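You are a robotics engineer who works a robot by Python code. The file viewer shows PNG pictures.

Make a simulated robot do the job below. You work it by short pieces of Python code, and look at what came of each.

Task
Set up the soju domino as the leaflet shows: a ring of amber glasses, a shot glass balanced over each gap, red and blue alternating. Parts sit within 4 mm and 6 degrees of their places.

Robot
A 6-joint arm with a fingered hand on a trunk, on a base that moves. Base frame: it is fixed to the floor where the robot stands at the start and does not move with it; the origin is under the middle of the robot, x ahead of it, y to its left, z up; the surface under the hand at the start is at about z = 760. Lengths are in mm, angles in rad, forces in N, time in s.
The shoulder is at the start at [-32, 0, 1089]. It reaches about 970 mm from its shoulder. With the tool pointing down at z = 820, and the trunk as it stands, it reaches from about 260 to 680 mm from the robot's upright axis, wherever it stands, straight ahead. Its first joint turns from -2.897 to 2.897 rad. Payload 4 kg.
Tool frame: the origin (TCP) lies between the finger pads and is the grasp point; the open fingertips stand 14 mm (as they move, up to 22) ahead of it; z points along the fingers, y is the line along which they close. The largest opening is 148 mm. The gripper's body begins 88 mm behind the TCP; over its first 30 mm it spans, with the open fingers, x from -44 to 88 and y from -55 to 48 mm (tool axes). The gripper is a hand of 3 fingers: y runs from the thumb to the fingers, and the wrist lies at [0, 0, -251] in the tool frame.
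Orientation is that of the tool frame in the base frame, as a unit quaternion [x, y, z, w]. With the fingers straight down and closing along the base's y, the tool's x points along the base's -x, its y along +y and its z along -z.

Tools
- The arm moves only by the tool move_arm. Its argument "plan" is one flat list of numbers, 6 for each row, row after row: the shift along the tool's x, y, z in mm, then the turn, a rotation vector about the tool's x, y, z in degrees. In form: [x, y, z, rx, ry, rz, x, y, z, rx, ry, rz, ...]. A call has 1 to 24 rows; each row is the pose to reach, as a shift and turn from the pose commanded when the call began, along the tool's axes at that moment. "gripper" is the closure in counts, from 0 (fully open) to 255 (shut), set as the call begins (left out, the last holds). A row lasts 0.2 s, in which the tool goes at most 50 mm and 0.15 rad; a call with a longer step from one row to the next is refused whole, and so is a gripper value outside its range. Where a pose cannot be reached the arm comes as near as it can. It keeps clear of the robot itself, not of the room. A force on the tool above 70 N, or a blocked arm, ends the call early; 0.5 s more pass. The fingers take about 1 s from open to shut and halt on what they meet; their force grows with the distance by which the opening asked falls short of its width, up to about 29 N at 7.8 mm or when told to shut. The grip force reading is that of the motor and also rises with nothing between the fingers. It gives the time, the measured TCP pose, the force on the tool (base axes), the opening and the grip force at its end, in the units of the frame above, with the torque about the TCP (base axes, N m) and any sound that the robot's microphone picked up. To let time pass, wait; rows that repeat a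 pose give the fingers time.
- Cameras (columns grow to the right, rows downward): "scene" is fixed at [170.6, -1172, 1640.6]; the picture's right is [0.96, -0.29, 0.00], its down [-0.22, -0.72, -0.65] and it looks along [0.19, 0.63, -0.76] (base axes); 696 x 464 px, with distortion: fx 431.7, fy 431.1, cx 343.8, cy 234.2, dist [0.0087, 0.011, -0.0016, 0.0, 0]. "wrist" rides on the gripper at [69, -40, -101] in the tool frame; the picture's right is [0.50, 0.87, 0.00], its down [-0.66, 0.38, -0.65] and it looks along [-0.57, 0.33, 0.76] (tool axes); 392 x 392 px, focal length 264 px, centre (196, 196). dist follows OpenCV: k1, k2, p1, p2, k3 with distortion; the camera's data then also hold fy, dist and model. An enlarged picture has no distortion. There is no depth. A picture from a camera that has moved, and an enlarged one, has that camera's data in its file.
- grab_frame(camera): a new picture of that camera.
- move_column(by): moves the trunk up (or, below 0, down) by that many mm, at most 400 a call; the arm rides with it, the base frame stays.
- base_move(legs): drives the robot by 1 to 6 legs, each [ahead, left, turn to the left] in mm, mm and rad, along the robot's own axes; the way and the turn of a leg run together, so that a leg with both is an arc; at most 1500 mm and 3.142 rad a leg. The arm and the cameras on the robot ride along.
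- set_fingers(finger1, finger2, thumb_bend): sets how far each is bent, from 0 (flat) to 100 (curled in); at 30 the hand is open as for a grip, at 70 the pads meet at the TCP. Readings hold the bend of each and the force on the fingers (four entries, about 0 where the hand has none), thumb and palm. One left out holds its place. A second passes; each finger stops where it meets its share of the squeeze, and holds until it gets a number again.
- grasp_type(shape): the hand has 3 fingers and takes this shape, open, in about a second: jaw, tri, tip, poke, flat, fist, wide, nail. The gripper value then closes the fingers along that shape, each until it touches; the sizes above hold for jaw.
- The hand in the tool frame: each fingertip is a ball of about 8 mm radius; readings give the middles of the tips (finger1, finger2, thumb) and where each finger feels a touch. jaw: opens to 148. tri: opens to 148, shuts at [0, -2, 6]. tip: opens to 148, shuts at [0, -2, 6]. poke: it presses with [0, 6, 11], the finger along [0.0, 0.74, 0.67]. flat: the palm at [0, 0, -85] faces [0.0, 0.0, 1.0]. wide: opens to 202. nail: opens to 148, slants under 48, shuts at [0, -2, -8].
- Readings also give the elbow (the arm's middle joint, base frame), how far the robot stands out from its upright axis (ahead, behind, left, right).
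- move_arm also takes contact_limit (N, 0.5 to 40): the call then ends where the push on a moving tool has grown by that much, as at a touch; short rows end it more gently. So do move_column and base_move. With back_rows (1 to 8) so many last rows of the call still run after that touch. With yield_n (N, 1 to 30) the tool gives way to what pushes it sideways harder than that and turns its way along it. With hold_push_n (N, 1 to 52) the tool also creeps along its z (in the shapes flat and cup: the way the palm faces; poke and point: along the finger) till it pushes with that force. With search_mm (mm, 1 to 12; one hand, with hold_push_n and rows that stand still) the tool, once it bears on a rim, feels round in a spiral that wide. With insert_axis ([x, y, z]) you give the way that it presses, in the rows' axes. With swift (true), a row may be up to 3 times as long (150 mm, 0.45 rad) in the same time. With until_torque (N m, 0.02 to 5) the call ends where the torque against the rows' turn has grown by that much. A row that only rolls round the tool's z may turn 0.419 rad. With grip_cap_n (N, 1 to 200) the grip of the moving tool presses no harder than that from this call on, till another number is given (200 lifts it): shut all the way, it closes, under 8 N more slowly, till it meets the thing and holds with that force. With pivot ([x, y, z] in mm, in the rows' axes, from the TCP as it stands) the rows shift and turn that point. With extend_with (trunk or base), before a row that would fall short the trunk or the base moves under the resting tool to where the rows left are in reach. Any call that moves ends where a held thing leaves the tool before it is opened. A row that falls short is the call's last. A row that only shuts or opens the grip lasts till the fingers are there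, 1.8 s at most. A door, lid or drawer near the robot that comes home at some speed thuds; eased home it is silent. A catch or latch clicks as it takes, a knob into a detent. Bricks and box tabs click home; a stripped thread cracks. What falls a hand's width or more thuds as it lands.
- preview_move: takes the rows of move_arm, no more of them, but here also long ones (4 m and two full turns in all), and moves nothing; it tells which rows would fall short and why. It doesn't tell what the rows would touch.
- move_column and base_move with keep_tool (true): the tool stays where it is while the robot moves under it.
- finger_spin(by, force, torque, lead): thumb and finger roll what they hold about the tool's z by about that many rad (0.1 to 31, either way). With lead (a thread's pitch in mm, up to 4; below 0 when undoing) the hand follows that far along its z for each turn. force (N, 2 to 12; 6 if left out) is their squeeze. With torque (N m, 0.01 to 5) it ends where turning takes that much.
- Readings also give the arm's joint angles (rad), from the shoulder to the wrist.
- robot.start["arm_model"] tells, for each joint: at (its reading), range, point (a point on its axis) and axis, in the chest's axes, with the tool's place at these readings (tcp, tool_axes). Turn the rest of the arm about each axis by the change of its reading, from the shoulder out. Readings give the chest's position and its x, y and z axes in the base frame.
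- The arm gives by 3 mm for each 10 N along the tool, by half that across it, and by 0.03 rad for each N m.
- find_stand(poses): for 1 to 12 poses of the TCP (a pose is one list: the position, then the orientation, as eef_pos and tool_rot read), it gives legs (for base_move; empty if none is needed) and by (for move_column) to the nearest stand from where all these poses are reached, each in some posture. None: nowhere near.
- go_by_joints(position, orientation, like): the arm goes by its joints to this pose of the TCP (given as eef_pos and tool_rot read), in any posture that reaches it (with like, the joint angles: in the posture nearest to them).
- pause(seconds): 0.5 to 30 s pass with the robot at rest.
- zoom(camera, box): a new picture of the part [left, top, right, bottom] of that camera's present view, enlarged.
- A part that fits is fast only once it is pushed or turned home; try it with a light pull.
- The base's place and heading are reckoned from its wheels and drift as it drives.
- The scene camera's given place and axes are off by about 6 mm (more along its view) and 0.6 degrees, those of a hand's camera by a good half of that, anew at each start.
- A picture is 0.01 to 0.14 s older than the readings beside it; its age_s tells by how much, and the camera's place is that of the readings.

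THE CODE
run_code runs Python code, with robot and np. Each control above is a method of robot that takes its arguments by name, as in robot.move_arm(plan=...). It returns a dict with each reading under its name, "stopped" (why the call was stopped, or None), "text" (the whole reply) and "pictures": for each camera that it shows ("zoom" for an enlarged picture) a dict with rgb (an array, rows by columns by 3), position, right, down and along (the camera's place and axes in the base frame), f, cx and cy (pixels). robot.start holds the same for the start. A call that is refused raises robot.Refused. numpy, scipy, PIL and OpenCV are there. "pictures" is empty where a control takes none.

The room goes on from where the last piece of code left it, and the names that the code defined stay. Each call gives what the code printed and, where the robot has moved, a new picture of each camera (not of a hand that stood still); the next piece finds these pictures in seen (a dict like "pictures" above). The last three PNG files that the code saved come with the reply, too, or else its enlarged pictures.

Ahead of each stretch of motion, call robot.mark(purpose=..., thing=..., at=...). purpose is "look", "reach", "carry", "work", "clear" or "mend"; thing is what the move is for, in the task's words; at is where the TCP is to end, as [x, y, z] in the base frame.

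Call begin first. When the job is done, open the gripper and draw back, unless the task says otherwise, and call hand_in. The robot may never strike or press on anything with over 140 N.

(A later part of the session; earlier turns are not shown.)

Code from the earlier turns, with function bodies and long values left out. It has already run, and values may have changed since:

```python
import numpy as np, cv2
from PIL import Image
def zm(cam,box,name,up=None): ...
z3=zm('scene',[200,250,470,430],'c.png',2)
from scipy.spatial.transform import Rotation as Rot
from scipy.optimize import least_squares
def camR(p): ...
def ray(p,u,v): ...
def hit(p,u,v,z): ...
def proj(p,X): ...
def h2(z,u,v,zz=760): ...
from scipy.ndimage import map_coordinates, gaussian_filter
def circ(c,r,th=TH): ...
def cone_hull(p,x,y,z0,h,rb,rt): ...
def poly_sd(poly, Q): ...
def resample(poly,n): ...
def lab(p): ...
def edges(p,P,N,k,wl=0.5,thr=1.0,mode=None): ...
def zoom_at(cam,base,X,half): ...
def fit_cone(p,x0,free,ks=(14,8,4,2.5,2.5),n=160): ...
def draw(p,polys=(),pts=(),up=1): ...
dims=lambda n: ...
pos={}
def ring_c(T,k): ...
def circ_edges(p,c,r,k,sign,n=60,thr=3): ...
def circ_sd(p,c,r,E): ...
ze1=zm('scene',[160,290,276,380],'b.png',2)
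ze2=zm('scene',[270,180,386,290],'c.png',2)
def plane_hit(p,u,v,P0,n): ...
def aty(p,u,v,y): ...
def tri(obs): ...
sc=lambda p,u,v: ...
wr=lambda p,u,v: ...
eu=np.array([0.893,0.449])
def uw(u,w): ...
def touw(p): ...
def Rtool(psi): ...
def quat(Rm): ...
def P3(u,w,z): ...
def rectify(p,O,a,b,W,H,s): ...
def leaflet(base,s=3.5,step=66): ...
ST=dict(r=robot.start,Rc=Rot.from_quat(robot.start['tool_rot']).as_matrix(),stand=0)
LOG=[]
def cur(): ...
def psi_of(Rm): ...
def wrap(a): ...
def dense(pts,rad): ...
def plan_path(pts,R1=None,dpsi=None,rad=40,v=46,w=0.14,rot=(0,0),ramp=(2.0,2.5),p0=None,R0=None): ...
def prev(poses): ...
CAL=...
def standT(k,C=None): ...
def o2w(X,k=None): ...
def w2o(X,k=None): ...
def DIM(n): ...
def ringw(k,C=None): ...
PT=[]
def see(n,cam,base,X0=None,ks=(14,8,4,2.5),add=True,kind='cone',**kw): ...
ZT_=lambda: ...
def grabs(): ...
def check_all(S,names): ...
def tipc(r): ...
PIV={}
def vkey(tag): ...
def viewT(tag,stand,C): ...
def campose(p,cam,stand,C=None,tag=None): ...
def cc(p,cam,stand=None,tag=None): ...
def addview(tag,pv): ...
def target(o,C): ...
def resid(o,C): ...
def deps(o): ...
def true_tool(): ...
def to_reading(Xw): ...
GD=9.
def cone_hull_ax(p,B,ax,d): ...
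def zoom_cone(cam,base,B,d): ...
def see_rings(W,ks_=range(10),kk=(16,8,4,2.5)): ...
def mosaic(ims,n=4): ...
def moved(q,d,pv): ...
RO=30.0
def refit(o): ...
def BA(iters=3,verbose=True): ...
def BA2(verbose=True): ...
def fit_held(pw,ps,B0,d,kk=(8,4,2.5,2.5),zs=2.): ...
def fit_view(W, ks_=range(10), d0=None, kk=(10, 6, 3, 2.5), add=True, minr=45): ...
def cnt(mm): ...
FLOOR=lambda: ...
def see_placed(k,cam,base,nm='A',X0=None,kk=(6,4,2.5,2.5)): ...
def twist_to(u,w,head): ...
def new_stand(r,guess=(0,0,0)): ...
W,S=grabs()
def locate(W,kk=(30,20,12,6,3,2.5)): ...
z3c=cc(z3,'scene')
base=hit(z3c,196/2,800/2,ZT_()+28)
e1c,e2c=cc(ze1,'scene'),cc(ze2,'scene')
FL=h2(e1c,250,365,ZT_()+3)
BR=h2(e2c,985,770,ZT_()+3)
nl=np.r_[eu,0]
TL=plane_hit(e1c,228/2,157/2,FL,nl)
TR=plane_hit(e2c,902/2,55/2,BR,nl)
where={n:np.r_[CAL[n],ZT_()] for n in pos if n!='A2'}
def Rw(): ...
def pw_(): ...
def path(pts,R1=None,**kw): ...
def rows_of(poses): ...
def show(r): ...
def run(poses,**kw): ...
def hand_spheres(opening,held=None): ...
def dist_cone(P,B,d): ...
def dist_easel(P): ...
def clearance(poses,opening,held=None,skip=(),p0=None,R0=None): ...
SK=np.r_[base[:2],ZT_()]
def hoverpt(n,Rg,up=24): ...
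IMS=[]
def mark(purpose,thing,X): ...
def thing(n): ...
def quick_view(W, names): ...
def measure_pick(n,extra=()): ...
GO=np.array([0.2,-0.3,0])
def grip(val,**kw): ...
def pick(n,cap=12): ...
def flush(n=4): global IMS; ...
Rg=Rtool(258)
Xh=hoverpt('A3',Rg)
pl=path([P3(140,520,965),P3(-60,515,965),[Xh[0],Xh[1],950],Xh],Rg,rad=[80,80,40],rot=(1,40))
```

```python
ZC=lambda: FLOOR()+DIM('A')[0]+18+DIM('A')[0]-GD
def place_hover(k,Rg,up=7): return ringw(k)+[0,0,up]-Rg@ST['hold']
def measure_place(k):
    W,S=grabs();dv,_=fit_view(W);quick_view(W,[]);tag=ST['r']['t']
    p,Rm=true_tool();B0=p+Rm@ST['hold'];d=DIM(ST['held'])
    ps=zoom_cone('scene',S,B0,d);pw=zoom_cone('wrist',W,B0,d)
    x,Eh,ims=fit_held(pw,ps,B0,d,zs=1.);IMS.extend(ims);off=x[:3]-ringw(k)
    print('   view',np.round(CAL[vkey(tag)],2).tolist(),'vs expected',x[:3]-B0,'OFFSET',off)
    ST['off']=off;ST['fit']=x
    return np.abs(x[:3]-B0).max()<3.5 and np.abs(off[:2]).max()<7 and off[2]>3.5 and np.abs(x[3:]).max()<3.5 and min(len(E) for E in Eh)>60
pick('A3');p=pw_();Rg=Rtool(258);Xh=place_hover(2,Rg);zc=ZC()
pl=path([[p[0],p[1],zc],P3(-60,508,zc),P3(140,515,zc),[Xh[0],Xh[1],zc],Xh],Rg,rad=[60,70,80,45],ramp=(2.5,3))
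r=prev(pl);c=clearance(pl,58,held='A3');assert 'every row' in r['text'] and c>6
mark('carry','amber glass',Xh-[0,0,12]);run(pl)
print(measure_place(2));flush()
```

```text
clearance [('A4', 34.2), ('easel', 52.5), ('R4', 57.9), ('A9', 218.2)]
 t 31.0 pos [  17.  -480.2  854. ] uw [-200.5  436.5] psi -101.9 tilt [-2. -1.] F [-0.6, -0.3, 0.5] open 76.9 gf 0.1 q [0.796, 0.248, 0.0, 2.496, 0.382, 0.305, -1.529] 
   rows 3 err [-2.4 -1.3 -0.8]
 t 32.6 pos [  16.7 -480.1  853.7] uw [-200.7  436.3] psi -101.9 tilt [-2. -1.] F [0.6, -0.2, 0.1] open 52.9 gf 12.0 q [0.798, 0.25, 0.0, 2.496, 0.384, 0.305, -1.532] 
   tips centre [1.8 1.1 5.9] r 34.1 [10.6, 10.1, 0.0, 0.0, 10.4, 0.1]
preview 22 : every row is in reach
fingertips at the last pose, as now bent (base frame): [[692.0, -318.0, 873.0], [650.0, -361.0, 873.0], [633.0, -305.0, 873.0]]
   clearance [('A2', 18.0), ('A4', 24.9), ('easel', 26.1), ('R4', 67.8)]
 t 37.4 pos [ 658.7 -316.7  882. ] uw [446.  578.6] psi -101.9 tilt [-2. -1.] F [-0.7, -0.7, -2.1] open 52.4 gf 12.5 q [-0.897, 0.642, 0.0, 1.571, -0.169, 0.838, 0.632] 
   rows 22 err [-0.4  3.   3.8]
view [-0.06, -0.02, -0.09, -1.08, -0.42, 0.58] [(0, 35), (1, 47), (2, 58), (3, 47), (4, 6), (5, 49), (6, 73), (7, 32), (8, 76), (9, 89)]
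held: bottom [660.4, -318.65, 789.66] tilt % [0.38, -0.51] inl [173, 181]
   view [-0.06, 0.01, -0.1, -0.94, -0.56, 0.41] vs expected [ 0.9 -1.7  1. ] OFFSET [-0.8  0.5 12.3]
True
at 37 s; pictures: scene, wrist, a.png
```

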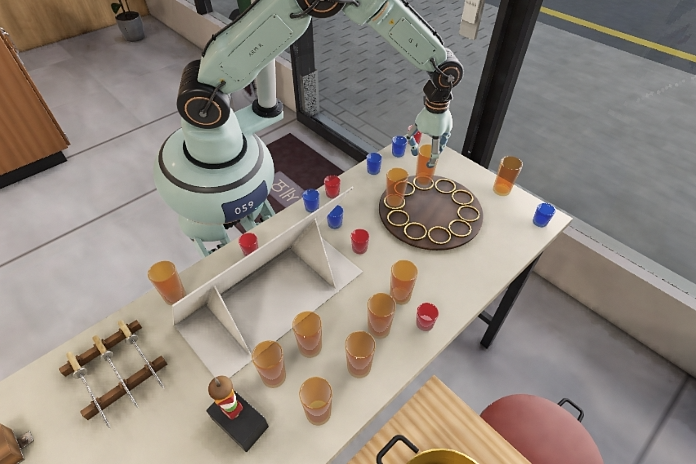

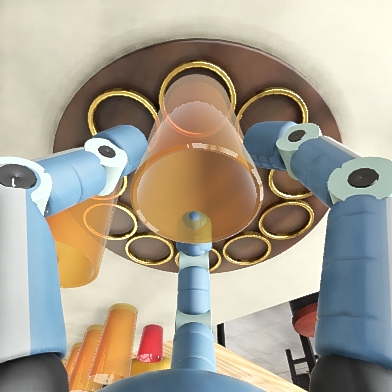

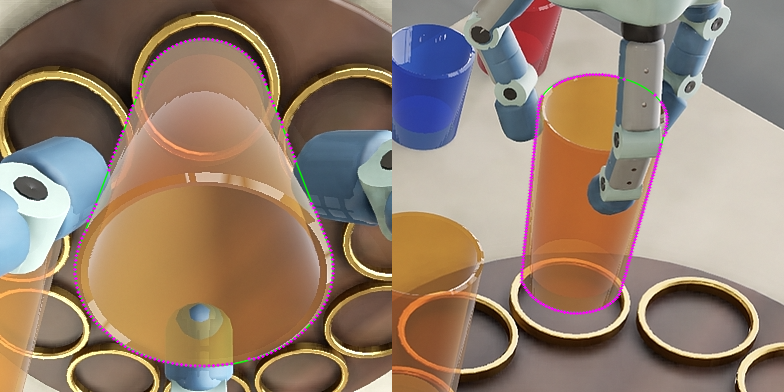

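```python
ST['pc']=None
def pw_():
    return ST['pc'].copy() if ST.get('pc') is not None and ST.get('pct')==ST['r']['t'] else true_tool()[0]
def setpc(p): ST['pc']=np.array(p,float);ST['pct']=ST['r']['t']
def run(poses,**kw):
    assert len(poses)<=24,len(poses)
    r=robot.move_arm(plan=rows_of(poses),**kw);ST['r']=r;ST['Rc']=standT(ST['stand'])[0].T@poses[-1][1];LOG.append((poses,kw,r));show(r)
    e=true_tool()[0]-poses[-1][0];print('   rows',len(poses),'err',e);ST['err']=e
    if not r['stopped'] and np.abs(e).max()<5: setpc(poses[-1][0])
    return r
def grip(val,**kw):
    p=pw_();r=robot.move_arm(plan=[0]*6,gripper=val,**kw);ST['r']=r;setpc(p)
    show(r);c,rad=tipc(r);print('   tips centre',c,'r %.1f'%rad,r['finger forces']);return r
_qv=quick_view
def quick_view(W,names):
    _qv(W,names);setpc(true_tool()[0])
def seat(k):
    off=ST['off'];p=pw_();Rg=Rw();h=off[2]
    zs=[h-2.5-(h-2.5)*0.5,h-2.5] if h>6.5 else [h-2.5]
    fs=[0.85,1] if h>6.5 else [1]
    L=[(p+np.r_[-off[:2]*f,-z],Rg) for f,z in zip(fs,zs)]+[(p+np.r_[-off[:2],-(h+z)],Rg) for z in (0.5,3,5,6.3)]
    r=run(L,contact_limit=4)
    W,S=grabs();fit_view(W);quick_view(W,[]);pn=pw_();B=ST['fit'][:3]+(pn-p);o=B-ringw(k)
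    print('   seated offset',o,'F',r['force']);return o[2]<-3.3 and np.abs(o[:2]).max()<2.5
def release(n,X,mm=77):
    mark('clear',thing(n),pw_()+[0,0,40]);grip(cnt(mm));where[n]=np.array(X,float);ST['held']=None
setpc(true_tool()[0])
ok=seat(2);print(ok);assert ok
release('A3',np.r_[ringw(2)[:2],FLOOR()])
Rg=Rtool(294);Xh=hoverpt('A4',Rg);p=pw_()
pl=path([[p[0],p[1],935],P3(140,520,945),P3(-70,515,945),[Xh[0],Xh[1],935],Xh],Rg,rad=[35,80,80,35],rot=(50,40))
r=prev(pl);c=clearance(pl,77);assert 'every row' in r['text'] and c>3
mark('reach','amber glass',Xh-[0,0,33]);run(pl)
print(measure_pick('A4'));W,S=grabs();IMS.append(see_placed(2,'scene',S));flush()
```

```text
t 39.1 pos [ 660.  -319.   864.3] uw [446.1 581.2] psi -101.9 tilt [-2. -1.] F [0.3, 0.2, 0.0] open 52.6 gf 12.2 q [-0.894, 0.672, 0.0, 1.569, -0.173, 0.808, 0.634] STOP stopped in row 6: the force on the tool changed by as much as was asked; the commanded pos
   rows 6 err [ 1.5 -1.1  0.4]
view [-0.03, 0.04, -0.12, 0.97, -0.99, 0.19] [(0, 41), (1, 47), (2, 56), (3, 53), (4, 15), (5, 50), (6, 71), (7, 35), (8, 76), (9, 88)]
   seated offset [ 2.1 -2.3 -5.8] F [0.3, 0.2, 0.0]
True
 t 40.2 pos [ 660.  -319.   864.3] uw [446.1 581.2] psi -101.9 tilt [-2. -1.] F [0.7, -0.5, -0.3] open 76.9 gf 0.0 q [-0.894, 0.672, 0.0, 1.569, -0.173, 0.808, 0.634] 
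   tips centre [0.3 0.5 5.7] r 46.4 [0.0, 0.0, 0.1, 0.0, 0.0, 0.0]
preview 21 : every row is in reach
fingertips at the last pose, as now bent (base frame): [[-40.0, -467.0, 882.0], [-50.0, -548.0, 882.0], [-114.0, -500.0, 882.0]]
   clearance [('A3', 7.2), ('A4', 15.8), ('easel', 19.0), ('A2', 47.8)]
 t 44.9 pos [ -62.9 -510.2  888.2] uw [-285.2  427.3] psi -65.7 tilt [1. 1.] F [0.2, 0.1, 0.3] open 76.9 gf 0.0 q [0.998, 0.269, 0.0, 2.299, 0.288, 0.508, -2.251] 
   rows 21 err [-0.2 -1.   0.1]
   mount [  68.9  -39.4 -100.6]
   A4 scene d [ 0.  -0.1] 125 wrist d [-0.6 -1.5  0.8] 158
   view [0.06, -0.01, 0.02, 0.48, 1.27, -0.53] glass [ -63.  -508.9  761.5] hand off [0.4 0.4]
True
placed 2 scene [0.79, -0.28] 128
at 45 s; pictures: scene, wrist, a.png
```

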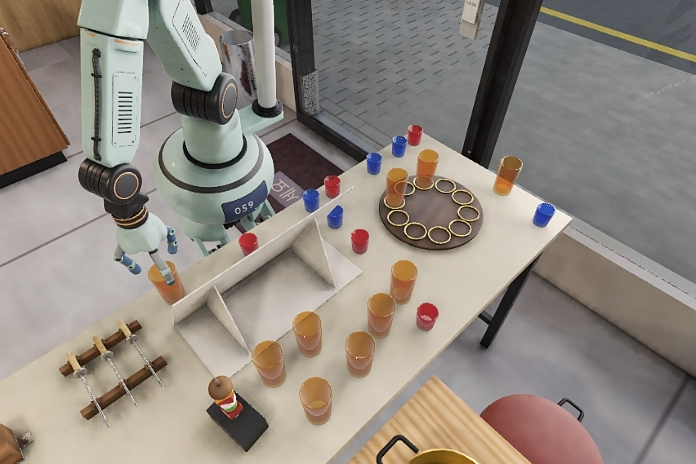

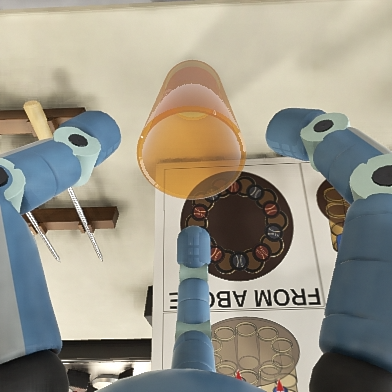

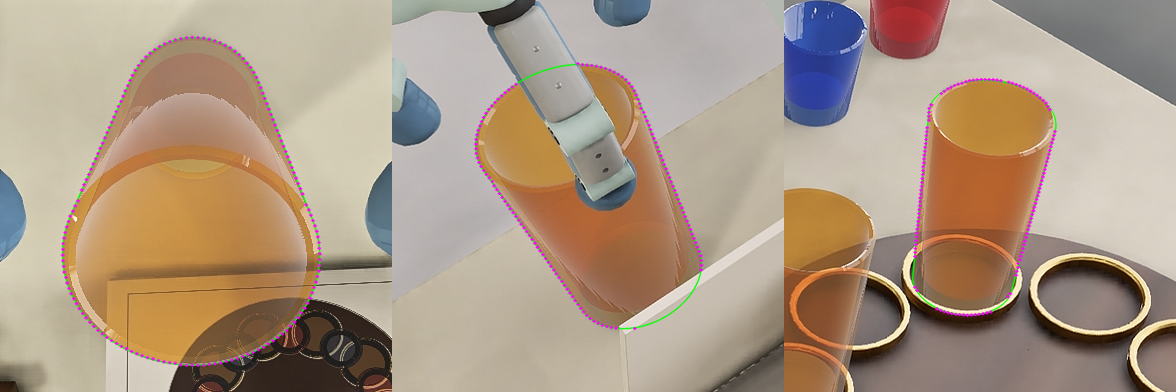

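```python
def quick_view(W,names):
    tgt=pw_() if ST.get('pct')==ST['r']['t'] and ST.get('qvt')!=ST['r']['t'] else None
    _qv(W,names);setpc(true_tool()[0]);ST['qvt']=ST['r']['t']
    ST['land']=np.zeros(3) if tgt is None else true_tool()[0]-tgt
    print('   landing error',ST['land'])
def pick(n,cap=12):
    Rg=Rw();d=DIM(n);X=np.r_[ST['pick'][:2],ST['pick'][2]+d[0]-GD]-Rg@GO
    Xc=X+0.4*np.clip(ST.get('land',np.zeros(3)),-2.5,2.5)*[1,1,0]
    pl=path([Xc+[0,0,14],Xc],Rg,rad=12,v=20,ramp=(1,1.5))
    c=clearance(pl,ST['r']['gripper_width'],skip=[n]);assert c>2
    r=run(pl);assert not r['stopped'];setpc(X)
    r=grip(255,grip_cap_n=cap);c,rad=tipc(r)
    ST['hold']=np.r_[c[:2],d[0]-GD];ST['held']=n
    assert abs(rad-(d[2]+4.5))<2.5 and min(np.array(r['finger forces'])[[0,1,4]])>2,'grip odd'
    # the glass has not moved, so its place tells where the hand is
    setpc(np.r_[(ST['pick']-Rg@np.r_[c[:2],0])[:2],X[2]])
def seat(k):
    off=ST['off'].copy();p=pw_();Rg=Rw();h=off[2];off[:2]-=0.4*np.clip(ST['land'][:2],-2.5,2.5)
    zs=[h-2.5-(h-2.5)*0.5,h-2.5] if h>6.5 else [h-2.5]
    fs=[0.85,1] if h>6.5 else [1]
    L=[(p+np.r_[-off[:2]*f,-z],Rg) for f,z in zip(fs,zs)]+[(p+np.r_[-off[:2],-(h+z)],Rg) for z in (0.5,3,5,6.3)]
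    r=run(L,contact_limit=4)
    W,S=grabs();fit_view(W);quick_view(W,[]);pn=pw_();B=ST['fit'][:3]+(pn-p);o=B-ringw(k)
    print('   seated offset',o,'F',r['force']);return o[2]<-3.3 and np.abs(o[:2]).max()<3
ST['land']=np.zeros(3)
pick('A4');p=pw_();Rg=Rtool(294);Xh=place_hover(3,Rg,6);zc=ZC()
pl=path([[p[0],p[1],zc],P3(-70,505,zc),P3(140,510,zc),[Xh[0],Xh[1],zc],Xh],Rg,rad=[80,70,80,22],ramp=(2,3),v=49)
r=prev(pl);c=clearance(pl,58,held='A4');assert 'every row' in r['text'] and c>4.5
mark('carry','amber glass',Xh-[0,0,11]);run(pl)
print(measure_place(3));flush()
```

```text
clearance [('easel', 52.5), ('R4', 145.8), ('A9', 219.4), ('skewer', 224.2)]
 t 45.9 pos [ -62.9 -510.1  855.8] uw [-285.2  427.2] psi -65.8 tilt [4. 1.] F [0.3, -1.1, 0.1] open 76.9 gf 0.0 q [0.988, 0.354, 0.0, 2.309, 0.346, 0.415, -2.306] 
   rows 3 err [-0.1 -0.9  0.5]
 t 47.5 pos [ -62.9 -510.3  855.3] uw [-285.2  427.4] psi -65.8 tilt [4. 1.] F [0.2, -0.4, -0.2] open 53.0 gf 12.2 q [0.988, 0.354, 0.0, 2.309, 0.347, 0.414, -2.306] 
   tips centre [-0.2 -0.   5.6] r 34.0 [11.2, 10.6, 0.0, 0.0, 10.8, 0.1]
preview 21 : every row is in reach
fingertips at the last pose, as now bent (base frame): [[616.0, -307.0, 872.0], [609.0, -366.0, 872.0], [562.0, -330.0, 873.0]]
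   clearance [('A2', 1.2), ('A3', 7.0), ('easel', 29.7), ('B2', 78.1)]
Traceback (most recent call last):
  File "code40", line 29, in <module>
    r=prev(pl);c=clearance(pl,58,held='A4');assert 'every row' in r['text'] and c>4.5
                                                   ^^^^^^^^^^^^^^^^^^^^^^^^^^^^^^^^^^
AssertionError
at 48 s; pictures: scene, wrist
```

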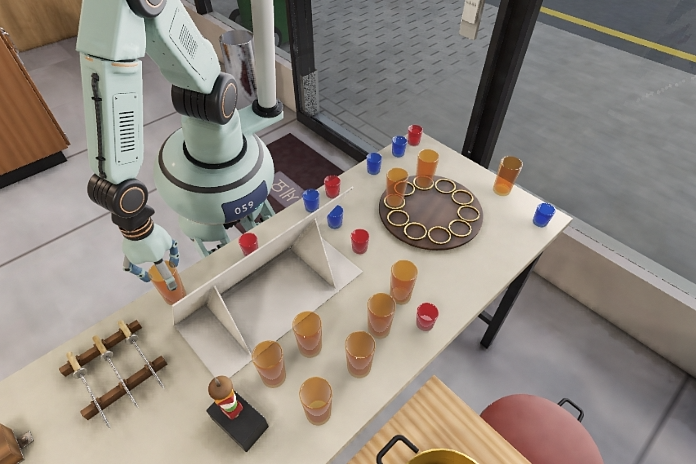

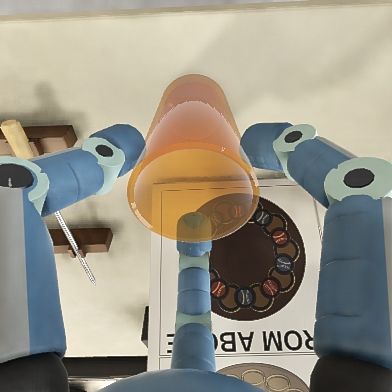

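```python
def plan_path(pts,R1=None,dpsi=None,rad=40,v=48,w=0.14,rot=(0,0),ramp=None,acc=16,alat=16,p0=None,R0=None):
    if R1 is None: R1=R0
    if dpsi is None: dpsi=wrap(psi_of(R1)-psi_of(R0))
    Pd,s=dense([p0]+list(pts),rad);L=s[-1];ds=s[1]-s[0]
    f=np.clip((s-rot[0])/max(L-rot[0]-rot[1],1e-6),0,1)
    if rot!=(0,0): f=0.5*f+0.5*(3*f*f-2*f**3)
    Rz=lambda a:Rot.from_euler('z',a,degrees=True)
    rv=(Rz(-dpsi)*Rot.from_matrix(R1)*Rot.from_matrix(R0).inv()).as_rotvec()
    ang=np.hypot(np.radians(dpsi),np.linalg.norm(rv))+1e-9
    Tn=np.gradient(gaussian_filter(Pd,(max(1,4/ds),0),mode='nearest'),s,axis=0);Tn/=np.linalg.norm(Tn,axis=1)[:,None]+1e-12
    kap=np.linalg.norm(np.gradient(Tn,s,axis=0),axis=1)
    vl=np.minimum(np.minimum(v,np.sqrt(alat/(kap+1e-9))),w/(ang*np.gradient(f,s)+1e-9));vl[0]=min(vl[0],3);vl[-1]=min(vl[-1],2)
    for i in range(1,len(s)): vl[i]=min(vl[i],np.sqrt(vl[i-1]**2+2*acc*ds))
    for i in range(len(s)-2,-1,-1): vl[i]=min(vl[i],np.sqrt(vl[i+1]**2+2*acc*ds))
    tt=np.r_[0,np.cumsum(2*ds/(vl[1:]+vl[:-1]))];n=max(1,int(np.ceil(tt[-1])));mm=np.arange(1,n+1)/n*tt[-1]
    ps=np.stack([np.interp(mm,tt,Pd[:,k]) for k in range(3)],1);fs=np.interp(mm,tt,f)
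    return [(p,(Rz(dpsi*t)*Rot.from_rotvec(rv*t)).as_matrix()@R0) for p,t in zip(ps,fs)]
def clearance(poses,opening,held=None,skip=(),p0=None,R0=None):
    Hs=hand_spheres(opening,held);seq=[(pw_() if p0 is None else p0,Rw() if R0 is None else R0)]+list(poses)+[poses[-1]]*3;best={}
    pl_,Rl=seq[0][0].copy(),seq[0][1].copy()
    for (pa,Ra),(pb,Rb) in zip(seq[:-1],seq[1:]):
        for t in (.2,.4,.6,.8,1):
            pi,Ri=pa*(1-t)+pb*t,Ra*(1-t)+Rb*t;pl_+=(pi-pl_)*0.2;Rl+=(Ri-Rl)*0.2
            P=np.vstack([Hs[:,:3]@Ri.T+pi,Hs[:,:3]@Rl.T+pl_]);rr=np.r_[Hs[:,3],Hs[:,3]]
            D={n:(dist_cone(P,B,DIM(n))-rr).min() for n,B in where.items() if n not in skip and n!=held and np.linalg.norm(B[:2]-pi[:2])<260}
            D['easel']=(dist_easel(P)-rr).min();D['skewer']=(dist_cone(P,SK,[215,30,30])-rr).min()
            for n,v in D.items(): best[n]=min(best.get(n,1e9),v)
    L=sorted(best.items(),key=lambda x:x[1])[:4];print('   clearance',[(n,round(float(v),1)) for n,v in L]);return L[0][1]
def outw(k): a=np.radians(CAL['tray'][2]+36*k);return np.array([np.cos(a),np.sin(a),0])
def go(pl,opening,held=None,cmin=3,skip=(),**kw):
    r=robot.preview_move(plan=rows_of(pl[:24]));print('   rows',len(pl),r['text'].split('\n')[0][:300]);c=clearance(pl,opening,held=held,skip=skip)
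    assert 'every row' in r['text'] and c>cmin and len(pl)<=24,'not run'
    return run(pl,**kw)
p=pw_();Rg=Rtool(294);Xh=place_hover(3,Rg,6)
pl=path([[p[0],p[1],935],P3(-60,500,980),P3(120,500,975),P3(385,480,945),Xh+[0,0,28],Xh],Rg,rad=[60,90,90,55,22])
mark('carry','amber glass',Xh-[0,0,11]);go(pl,58,'A4',4)
print(measure_place(3));flush()
```

```text
rows 23 every row is in reach
   clearance [('A3', 7.5), ('A2', 7.6), ('easel', 32.9), ('B2', 36.5)]
 t 52.5 pos [ 596.2 -326.3  875.9] uw [385.9 559.1] psi -65.8 tilt [1. 1.] F [0.0, -0.8, -1.1] open 52.3 gf 12.2 q [-0.852, 0.524, 0.0, 1.817, -0.187, 0.702, -0.016] 
   rows 23 err [-1.6 -0.3 -1.3]
view [0.06, -0.01, -0.05, -1.45, -0.37, 0.0] [(0, 78), (1, 30), (2, 46), (3, 59), (4, 50), (5, 13), (6, 75), (7, 89), (8, 43), (9, 90)]
   landing error [-2.9 -0.6 -1.5]
held: bottom [597.54, -327.62, 783.45] tilt % [-0.12, -0.53] inl [122, 152]
   view [0.03, 0.03, -0.06, -1.21, -0.35, -0.14] vs expected [ 2.6 -1.   1.6] OFFSET [-0.2 -1.4  6.1]
True
at 53 s; pictures: scene, wrist, a.png
```

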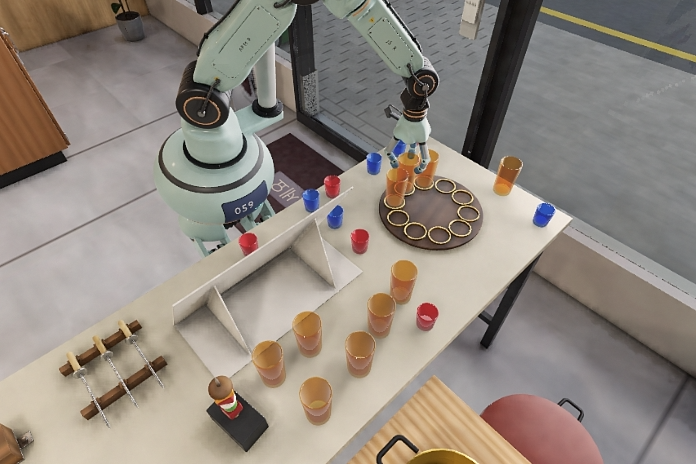

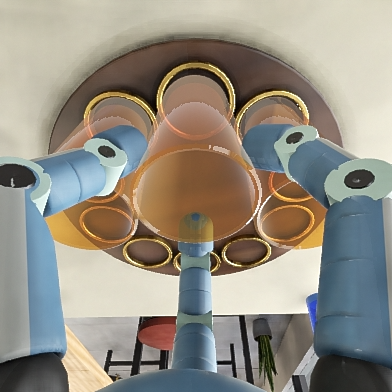

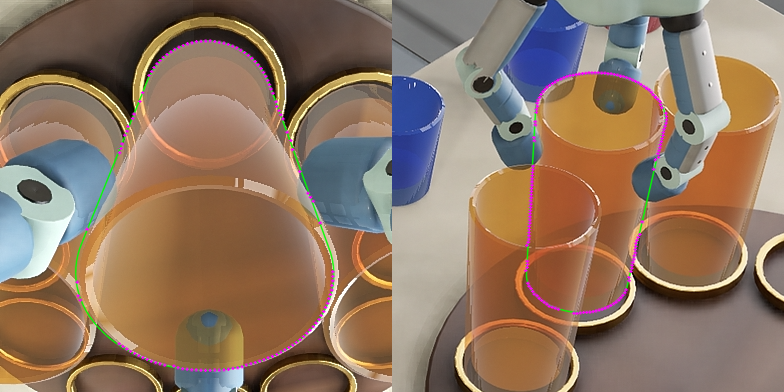

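```python
ST['land']*=0.6
ok=seat(3);print(ok);assert ok
release('A4',np.r_[ringw(3)[:2],FLOOR()])
Rg=Rtool(270);Xh=hoverpt('A5',Rg);p=pw_()
pl=path([[p[0],p[1],935],P3(250,720,935),[Xh[0],Xh[1],925],Xh],Rg,rad=[30,90,30],rot=(50,30))
mark('reach','amber glass',Xh-[0,0,33]);go(pl,77)
print(measure_pick('A5',extra=('A6','R5')));W,S=grabs();IMS.append(see_placed(3,'scene',S));flush()
```

```text
t 53.9 pos [ 596.9 -323.7  866.9] uw [387.7 557.1] psi -65.8 tilt [4. 1.] F [-0.2, 0.0, 2.0] open 52.7 gf 11.7 q [-0.855, 0.543, 0.0, 1.82, -0.194, 0.677, -0.003] 
   rows 5 err [2.6 1.7 3.6]
view [0.05, 0.09, -0.08, -1.68, -0.69, 0.08] [(0, 76), (1, 35), (2, 46), (3, 60), (4, 50), (5, 18), (6, 63), (7, 88), (8, 42), (9, 90)]
   landing error [0.7 1.  3.4]
   seated offset [-0.   0.8 -2.9] F [-0.2, 0.0, 2.0]
False
Traceback (most recent call last):
  File "code42", line 3, in <module>
    ok=seat(3);print(ok);assert ok
                                ^^
AssertionError
at 54 s; pictures: scene, wrist, 383_zoom.png, 384_zoom.png, 385_zoom.png
```

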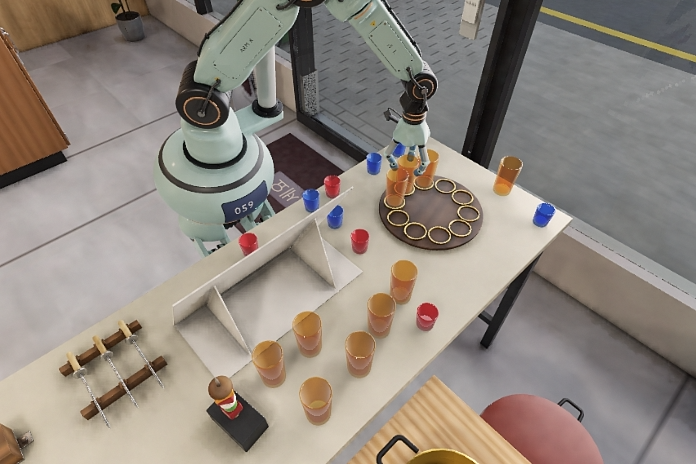

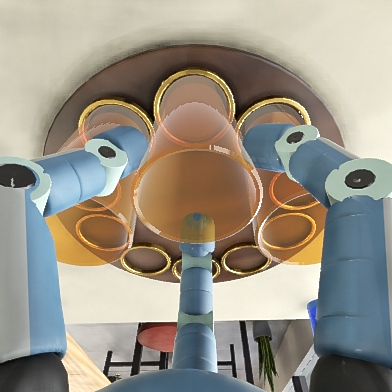

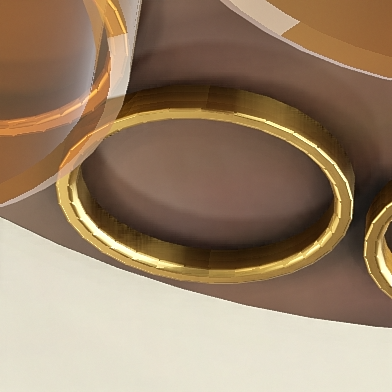

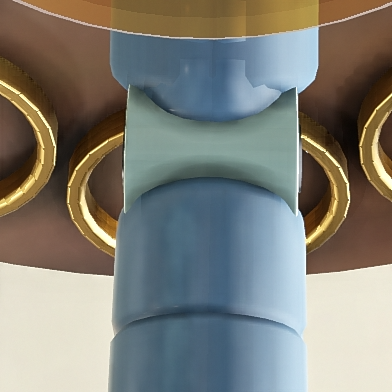

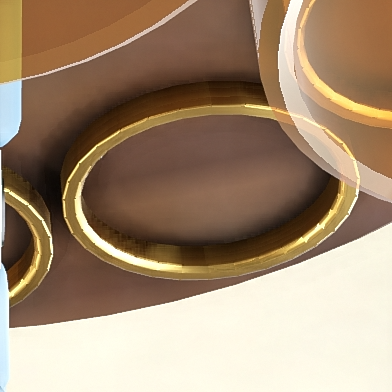

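```python
W,S=grabs();IMS=[]
B0=np.r_[ringw(3)[:2],FLOOR()];d=DIM('A')
ps=zoom_cone('scene',S,B0,d);pw=zoom_cone('wrist',W,B0,d)
x,Eh,ims=fit_held(pw,ps,B0,d,kk=(4,2.5,2.5),zs=3.);print(x[:3]-ringw(3))
ims+=[see_placed(3,'scene',S),see_placed(4,'scene',S),see_placed(2,'scene',S)]
zz=zoom_at('scene',cc(S,'scene'),ringw(3)+[0,0,40],39);Image.fromarray(zz['rgb']).resize((1392,920),Image.LANCZOS).save('b.png')
Image.fromarray(mosaic(ims,5)).save('a.png')
SD=BA2()
```

```text
held: bottom [598.07, -325.35, 773.38] tilt % [0.77, -0.18] inl [136, 136]
[ 0.3  0.8 -4. ]
placed 3 scene [1.51, 2.06] 107
placed 4 scene [-0.46, -0.51] 128
placed 2 scene [0.75, -0.29] 101
scene [0.065, -0.32, -0.187, -5.106, -2.978, -2.182] +- [0.05, 0.09, 0.07, 1.85, 1.93, 2.24]
wrist [-0.024, -0.135, 0.03, 1.779, -1.094, -0.23] +- [0.05, 0.07, 0.07, 0.46, 1.69, 1.94]
zt [760.851] +- [2.55]
sA [1.003] +- [0.0]
sS [1.004] +- [0.0]
tray [640.945, -419.982, 6.387, 16.17, 103.528] +- [0.63, 0.69, 0.1, 0.31, 0.13]
st1 [2.193, 6.963, 0.998] +- [0.58, 0.6, 0.07]
rms [0.23, 0.41, 0.24] []
at 54 s; pictures: b.png, a.png
```

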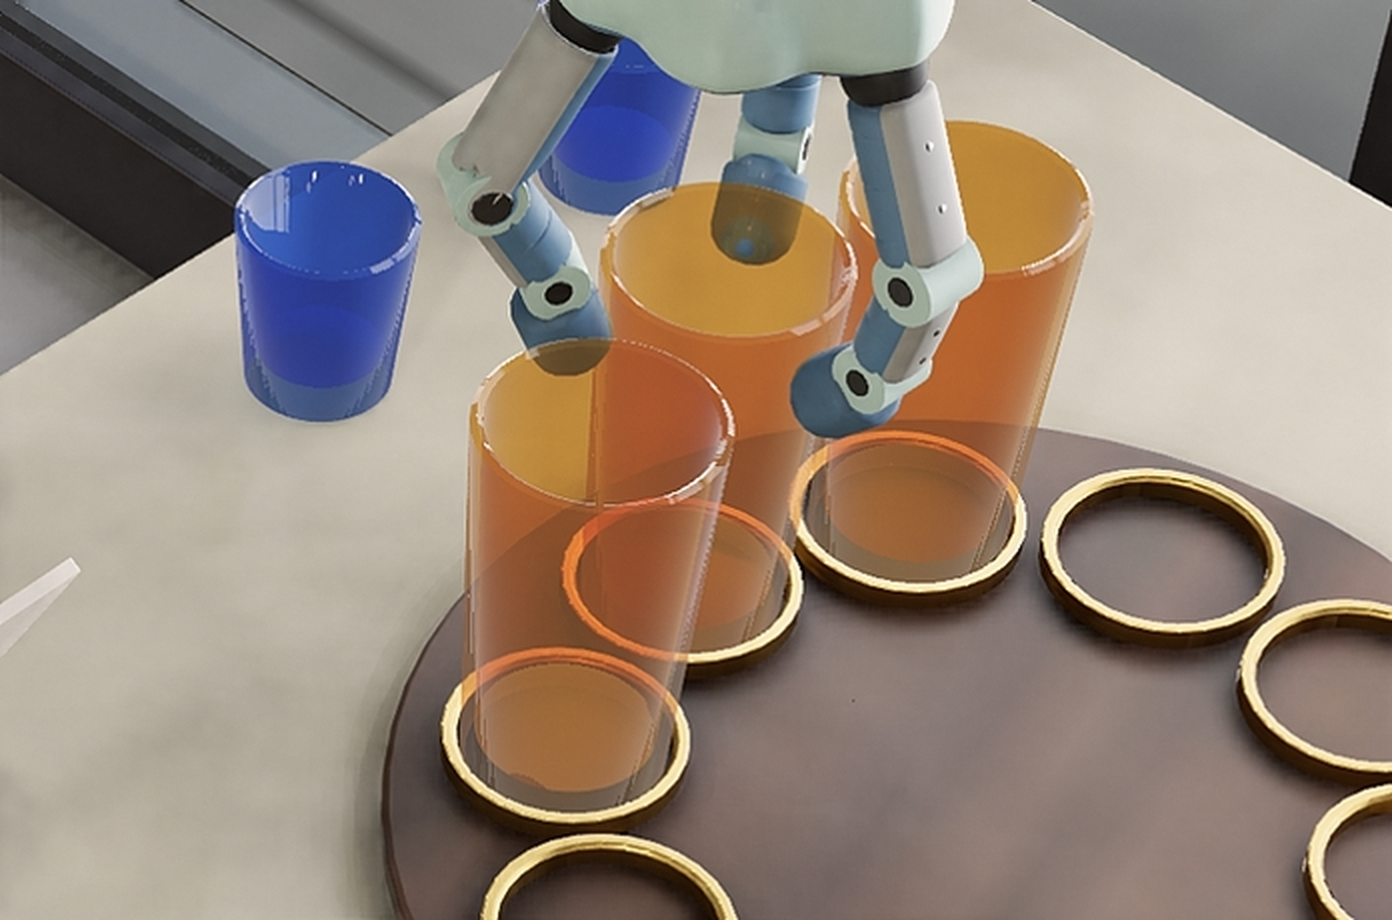

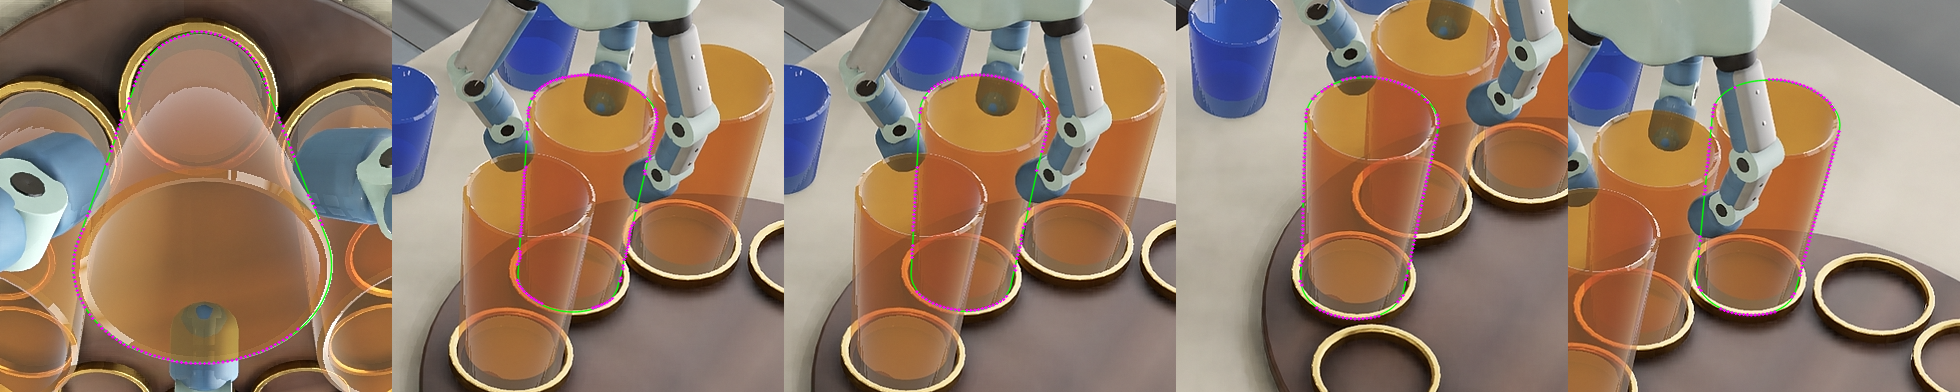

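```python
for n in pos:
    if n not in ('A2','A3','A4'): where[n]=np.r_[CAL[n],ZT_()]
release('A4',np.r_[ringw(3)[:2],FLOOR()])
Rg=Rtool(270);Xh=hoverpt('A5',Rg);p=pw_()
pl=path([[p[0],p[1],935],P3(250,720,935),[Xh[0],Xh[1],925],Xh],Rg,rad=[30,90,30],rot=(50,30))
mark('reach','amber glass',Xh-[0,0,33]);go(pl,77)
print(measure_pick('A5',extra=('A6','R5')));W,S=grabs();IMS.append(see_placed(3,'scene',S));flush()
```

```text
t 55.2 pos [ 597.4 -326.3  866.4] uw [387.  559.6] psi -65.9 tilt [4. 1.] F [-0.3, 1.0, -0.2] open 77.2 gf 0.0 q [-0.853, 0.545, 0.0, 1.82, -0.192, 0.675, -0.005] 
   tips centre [-0.1 -0.6  5.9] r 46.3 [0.0, 0.0, 0.0, 0.1, 0.0, 0.0]
   rows 15 every row is in reach
   clearance [('A4', 5.6), ('A2', 10.3), ('A3', 10.8), ('A5', 15.7)]
 t 58.6 pos [ 456.5 -663.7  886.1] uw [109.7 797.6] psi -89.9 tilt [2. 1.] F [-1.2, -0.1, 0.3] open 77.2 gf 0.0 q [-0.173, 0.625, 0.0, 1.477, -0.037, 0.881, -0.389] 
   rows 15 err [ 0.8 -2.  -1.7]
   mount [  68.2  -39.7 -101.3]
   A5 scene d [ 0.  -0.1] 117 wrist d [-1.1 -1.7  0.9] 155
A6 wrist fit [ 375.5 -732.2  762. ] d [-1.3 -1.6  1.1] inl 96
R5 wrist fit [ 481.4 -748.3  761.4] d [-0.9 -1.   0.5] inl 157
   landing error [ 1.7 -0.5 -2.7]
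   view [-0.06, -0.15, -0.12, 0.75, 1.6, -1.07] glass [ 455.5 -661.7  760.7] hand off [ 1.8 -0.2]
True
placed 3 scene [-0.1, 1.54] 16
at 59 s; pictures: scene, wrist, a.png
```

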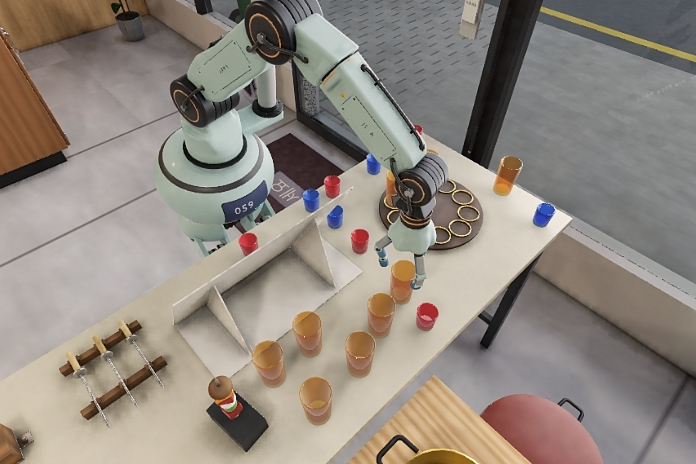

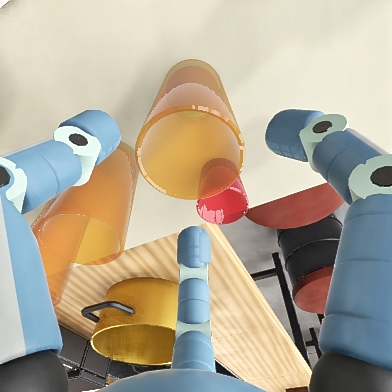

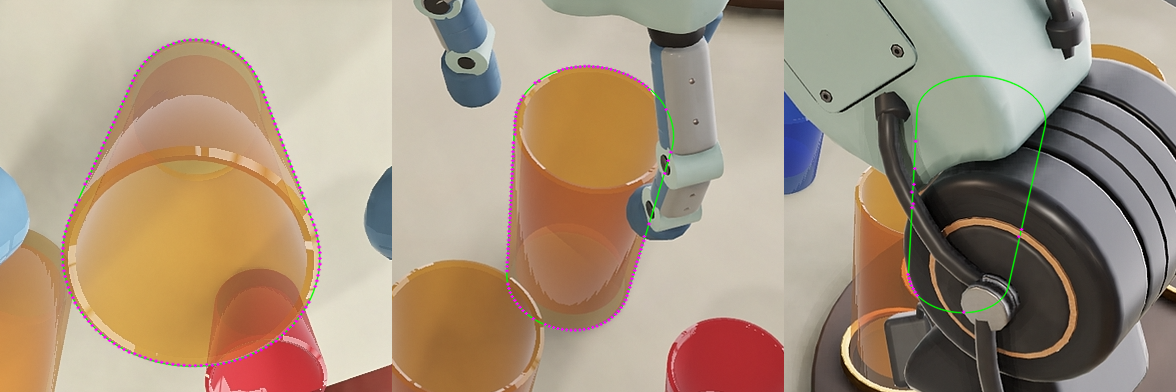

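```python
def seat(k):
    off=ST['off'].copy();p=pw_();Rg=Rw();h=off[2];off[:2]-=0.25*np.clip(ST['land'][:2],-2.5,2.5)
    zs=[h-2.5-(h-2.5)*0.5,h-2.5] if h>6.5 else [h-2.5]
    fs=[0.85,1] if h>6.5 else [1]
    L=[(p+np.r_[-off[:2]*f,-z],Rg) for f,z in zip(fs,zs)]+[(p+np.r_[-off[:2],-(h+z)],Rg) for z in (0.5,3,5,6.3)]
    r=run(L,contact_limit=4)
    W,S=grabs();fit_view(W);quick_view(W,[]);pn=pw_();B=ST['fit'][:3]+(pn-p);o=B-ringw(k)
    d=DIM('A');B0=np.r_[ringw(k)[:2],FLOOR()+0.8]
    x,Eh,ims=fit_held(zoom_cone('wrist',W,B0,d),zoom_cone('scene',S,B0,d),B0,d,kk=(5,3,2.5),zs=3.);IMS.extend(ims)
    print('   seated offset',o,'by fit',x[:3]-ringw(k),'F',r['force'])
    return (o[2]+x[2]-ringw(k)[2])/2<-3.2 and np.abs(o[:2]).max()<3
pick('A5');p=pw_();Rg=Rtool(270);Xh=place_hover(9,Rg,6)
pl=path([[p[0],p[1],925],[Xh[0],Xh[1],925],Xh],Rg,rad=[45,40])
mark('carry','amber glass',Xh-[0,0,11]);go(pl,58,'A5',4)
ok=measure_place(9);print(ok)
if ok: print(seat(9))
W,S=grabs();IMS.append(see_placed(3,'scene',S));flush(5)
```

```text
clearance [('R5', 34.8), ('A6', 40.9), ('easel', 74.8), ('R2', 119.2)]
 t 59.6 pos [ 456.1 -662.9  857.6] uw [109.6 796.7] psi -89.9 tilt [ 1. -2.] F [0.3, 0.2, 0.3] open 77.2 gf 0.1 q [-0.173, 0.668, 0.0, 1.489, -0.038, 0.824, -0.387] 
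   rows 3 err [-0.3 -0.6  2.9]
 t 61.2 pos [ 456.1 -663.1  857.1] uw [109.6 796.9] psi -89.9 tilt [ 1. -2.] F [-0.3, -0.4, 0.1] open 51.5 gf 12.1 q [-0.173, 0.67, 0.0, 1.489, -0.038, 0.824, -0.387] 
   tips centre [-1.3  1.3  6.1] r 33.9 [10.1, 10.1, 0.1, 0.0, 10.7, 0.0]
   rows 14 every row is in reach
   clearance [('R5', 41.6), ('A6', 42.6), ('easel', 67.2), ('A1', 80.8)]
 t 64.5 pos [ 733.  -473.2  879.2] uw [442.1 751.7] psi -89.9 tilt [ 1. -2.] F [-0.5, -0.3, -1.6] open 51.2 gf 12.4 q [-0.696, 0.955, 0.0, 0.901, -0.113, 1.162, 0.152] 
   rows 14 err [ 2.5 -3.8  2.2]
view [-0.41, -0.08, -0.03, 0.29, 2.2, -0.12] [(7, 35), (8, 50), (9, 57)]
   landing error [ 3.  -3.7  2.4]
held: bottom [733.33, -472.84, 783.4] tilt % [0.75, -1.7] inl [159, 148]
   view [-0.01, -0.01, 0.02, 0.46, 0.15, 0.17] vs expected [-0.8  2.1 -2. ] OFFSET [ 2.4 -1.7  6.4]
True
 t 66.3 pos [ 730.5 -471.2  868. ] uw [440.8 748.7] psi -89.9 tilt [ 1. -2.] F [-0.3, 0.6, -0.3] open 51.2 gf 12.3 q [-0.696, 0.956, 0.0, 0.929, -0.115, 1.133, 0.155] STOP stopped in row 5: the force on the tool changed by as much as was asked; the commanded pos
   rows 5 err [-1.3  0.8  1.3]
view [-0.13, -0.09, 0.05, -0.67, 0.38, -0.71] [(7, 28), (8, 39), (9, 57)]
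   landing error [0. 0. 0.]
held: bottom [731.81, -469.98, 773.34] tilt % [-0.6, -3.53] inl [134, 128]
   seated offset [-0.9  0.2 -5. ] by fit [ 0.9  1.2 -3.7] F [-0.3, 0.6, -0.3]
True
placed 3 scene [0.65, 0.99] 110
at 66 s; pictures: scene, wrist, a.png
```

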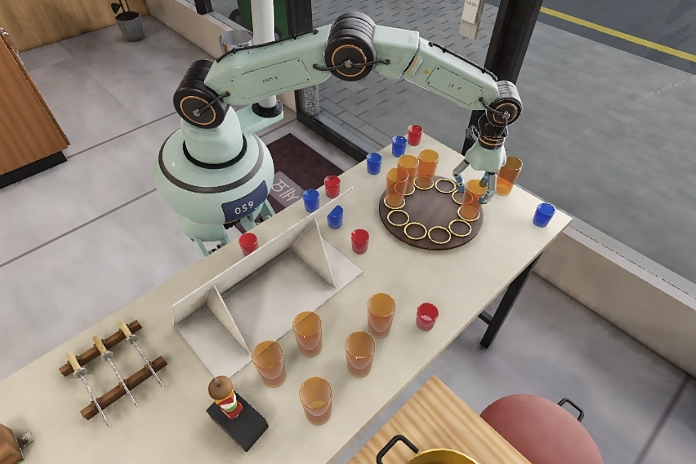

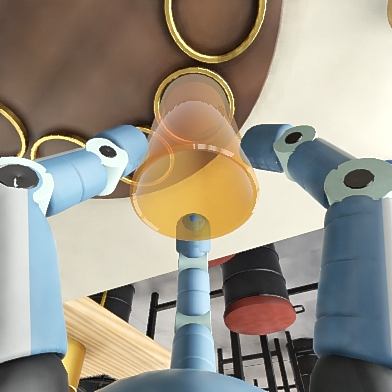

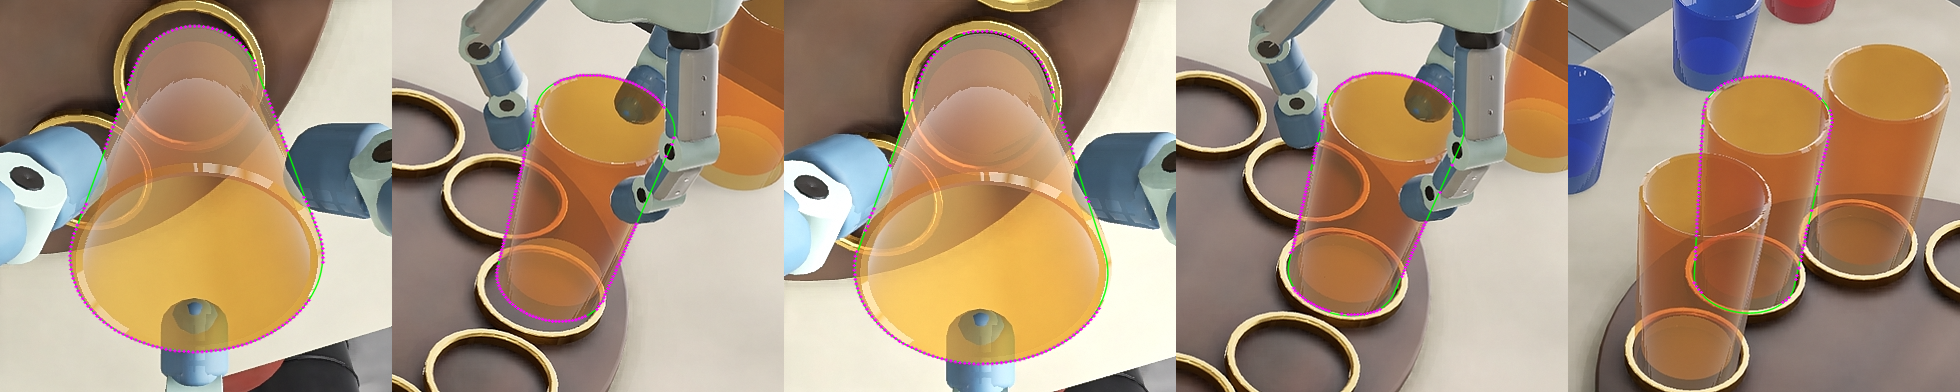

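```python
def fit_view(W,ks_=range(10),d0=None,kk=(12,7,4,2.5),add=True,minr=35):
    tag=ST['r']['t'];addview(tag,np.array(W['position'])+[0,0,50]);qb=cc(W,'wrist');ro=RO*CAL['sA'][0];L=[]
    for k in ks_:
        X=ringw(k)
        if (camR(qb)@(X-qb['position']))[2]<60: continue
        P=proj(qb,circ(X,ro));ins=(P[:,0]>2)&(P[:,0]<390)&(P[:,1]>2)&(P[:,1]<370)
        if ins.mean()<0.4: continue
        p=zoom_at('wrist',qb,X,min(190,max(33,(P.max(0)-P.min(0)).max()*0.62)));L.append((k,p,cc(p,'wrist')))
    pv=qb['position']+[0,0,50];d=np.zeros(6) if d0 is None else np.array(d0,float)
    for kx in kk:
        Es=[circ_edges(moved(q,d,pv),ringw(k),ro,kx,-1,n=90) for k,p,q in L]
        f=lambda v:np.r_[np.concatenate([circ_sd(moved(q,v,pv),ringw(k),ro,E) for (k,p,q),E in zip(L,Es)]),v[:3]/0.06,v[3:]/2]
        r=least_squares(f,d,loss='cauchy',f_scale=max(.7,kx/5));d=r.x
    ims=[];n=[]
    for (k,p,q),E in zip(L,Es):
        g=abs(circ_sd(moved(q,d,pv),ringw(k),ro,E))<1.2;n.append((k,int(g.sum())))
        ims.append(draw(q,[proj(moved(q,d,pv),circ(ringw(k),ro))],[E[g]]))
        if add and g.sum()>=minr:
            o=dict(kind='ring',k=k,cam='wrist',stand=ST['stand'],p=p,E=E[g],X=ringw(k),tag=tag,sig=1.5 if g.sum()>55 else 2.5);refit(o);PT.append(o)
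    print('   rings',np.round(d,2).tolist(),n);return d,ims
release('A5',np.r_[ringw(9)[:2],FLOOR()])
Rg=Rtool(246);Xh=hoverpt('A6',Rg);p=pw_()
pl=path([[p[0],p[1],930],[Xh[0],Xh[1],925],Xh],Rg,rad=[30,30],rot=(50,30))
mark('reach','amber glass',Xh-[0,0,33]);go(pl,77)
ok=measure_pick('A6',extra=('A7',));print(ok);assert ok
pick('A6');p=pw_();Xh=place_hover(5,Rg,6);Xo=Xh+outw(5)*20
# out from behind the easel, then to seat 5 from its free side
pl=path([[p[0],p[1],930],P3(190,770,930),[*uw(280,670),925],Xh+[0,0,25],Xh],Rg,rad=[45,80,35,20])
mark('carry','amber glass',Xh-[0,0,11]);go(pl,58,'A6',4)
ok=measure_place(5);print(ok)
if ok: print(seat(5))
W,S=grabs();IMS.append(see_placed(9,'scene',S));flush()
```

```text
t 67.4 pos [ 730.5 -471.2  868. ] uw [440.8 748.7] psi -89.9 tilt [ 1. -2.] F [-0.5, -0.5, 0.3] open 77.6 gf 0.0 q [-0.696, 0.956, 0.0, 0.929, -0.115, 1.134, 0.155] 
   tips centre [-0.6 -0.6  6.2] r 46.5 [0.0, 0.0, 0.0, 0.0, 0.0, 0.0]
   rows 16 every row is in reach
   clearance [('A5', 7.3), ('A6', 15.7), ('A7', 26.5), ('A1', 70.8)]
 t 71.2 pos [ 377.6 -729.   887.8] uw [  9.9 820.6] psi -113.8 tilt [ 4. -5.] F [0.4, -0.6, 0.3] open 77.6 gf 0.1 q [0.005, 0.656, 0.0, 1.407, 0.002, 0.915, -0.175] 
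   rows 16 err [ 0.8  1.9 -0. ]
   mount [ 68.7 -39.6 -99.3]
   A6 scene d [ 0.  -0.1] 123 wrist d [-0.2  0.1 -0.8] 147
A7 wrist fit [ 305.9 -803.5  760.5] d [-0.1  0.1 -0.3] inl 126
   landing error [0.9 1.7 0.3]
   view [0.01, -0.02, -0.04, 0.07, -0.25, 0.4] glass [ 376.7 -730.7  760.5] hand off [1.  1.8]
True
   clearance [('A7', 16.3), ('R5', 44.9), ('A8', 94.5), ('easel', 97.1)]
 t 72.2 pos [ 376.6 -732.   854.5] uw [  7.6 822.7] psi -113.8 tilt [ 4. -5.] F [0.3, 0.8, -0.4] open 77.6 gf 0.0 q [0.009, 0.712, 0.0, 1.405, 0.002, 0.86, -0.178] 
   rows 3 err [-0.5 -1.6  0. ]
 t 73.9 pos [ 376.6 -732.1  854.1] uw [  7.6 822.8] psi -113.8 tilt [ 4. -5.] F [-0.4, 0.2, 0.5] open 52.7 gf 12.2 q [0.009, 0.712, 0.0, 1.407, 0.002, 0.859, -0.178] 
   tips centre [0.2 0.6 5.9] r 34.4 [10.6, 10.9, 0.0, 0.0, 10.6, 0.1]
   rows 14 every row is in reach
   clearance [('A2', 7.1), ('A7', 21.9), ('R5', 42.0), ('A4', 62.9)]
 t 77.2 pos [ 537.7 -432.8  875.7] uw [285.8 627.9] psi -113.7 tilt [3. 3.] F [-0.1, -0.8, -1.4] open 52.4 gf 12.1 q [-0.606, 0.473, 0.0, 1.871, -0.143, 0.668, 0.545] 
   rows 14 err [ 0.2 -1.7 -1.3]
   rings [-0.01, 0.4, -0.09, 2.67, 0.46, 1.29] [(4, 20), (5, 60), (6, 40), (7, 34), (8, 36)]
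   landing error [ 0.8 -1.7 -0.9]
held: bottom [539.0, -432.8, 782.49] tilt % [-0.34, -0.93] inl [172, 160]
   view [-0.02, -0.03, 0.03, 0.48, 0.08, 0.38] vs expected [-0.2  0.1  0.4] OFFSET [ 0.9 -1.3  5.5]
True
 t 78.5 pos [ 536.8 -432.5  866.2] uw [285.1 627.3] psi -113.7 tilt [6. 2.] F [1.2, 0.1, 1.6] open 52.0 gf 11.6 q [-0.606, 0.49, 0.0, 1.876, -0.148, 0.646, 0.55] 
   rows 5 err [-0.7 -0.6  1.9]
   rings [0.01, 0.25, -0.09, 1.45, 0.86, 1.26] [(4, 22), (5, 55), (6, 40), (7, 39)]
   landing error [-0.6 -0.2  2.2]
held: bottom [539.21, -431.67, 772.9] tilt % [-0.57, -1.56] inl [161, 125]
   seated offset [-0.4 -0.7 -4.1] by fit [ 1.2 -0.2 -4.1] F [1.2, 0.1, 1.6]
True
placed 9 scene [0.48, 0.17] 111
at 78 s; pictures: scene, wrist, a.png
```

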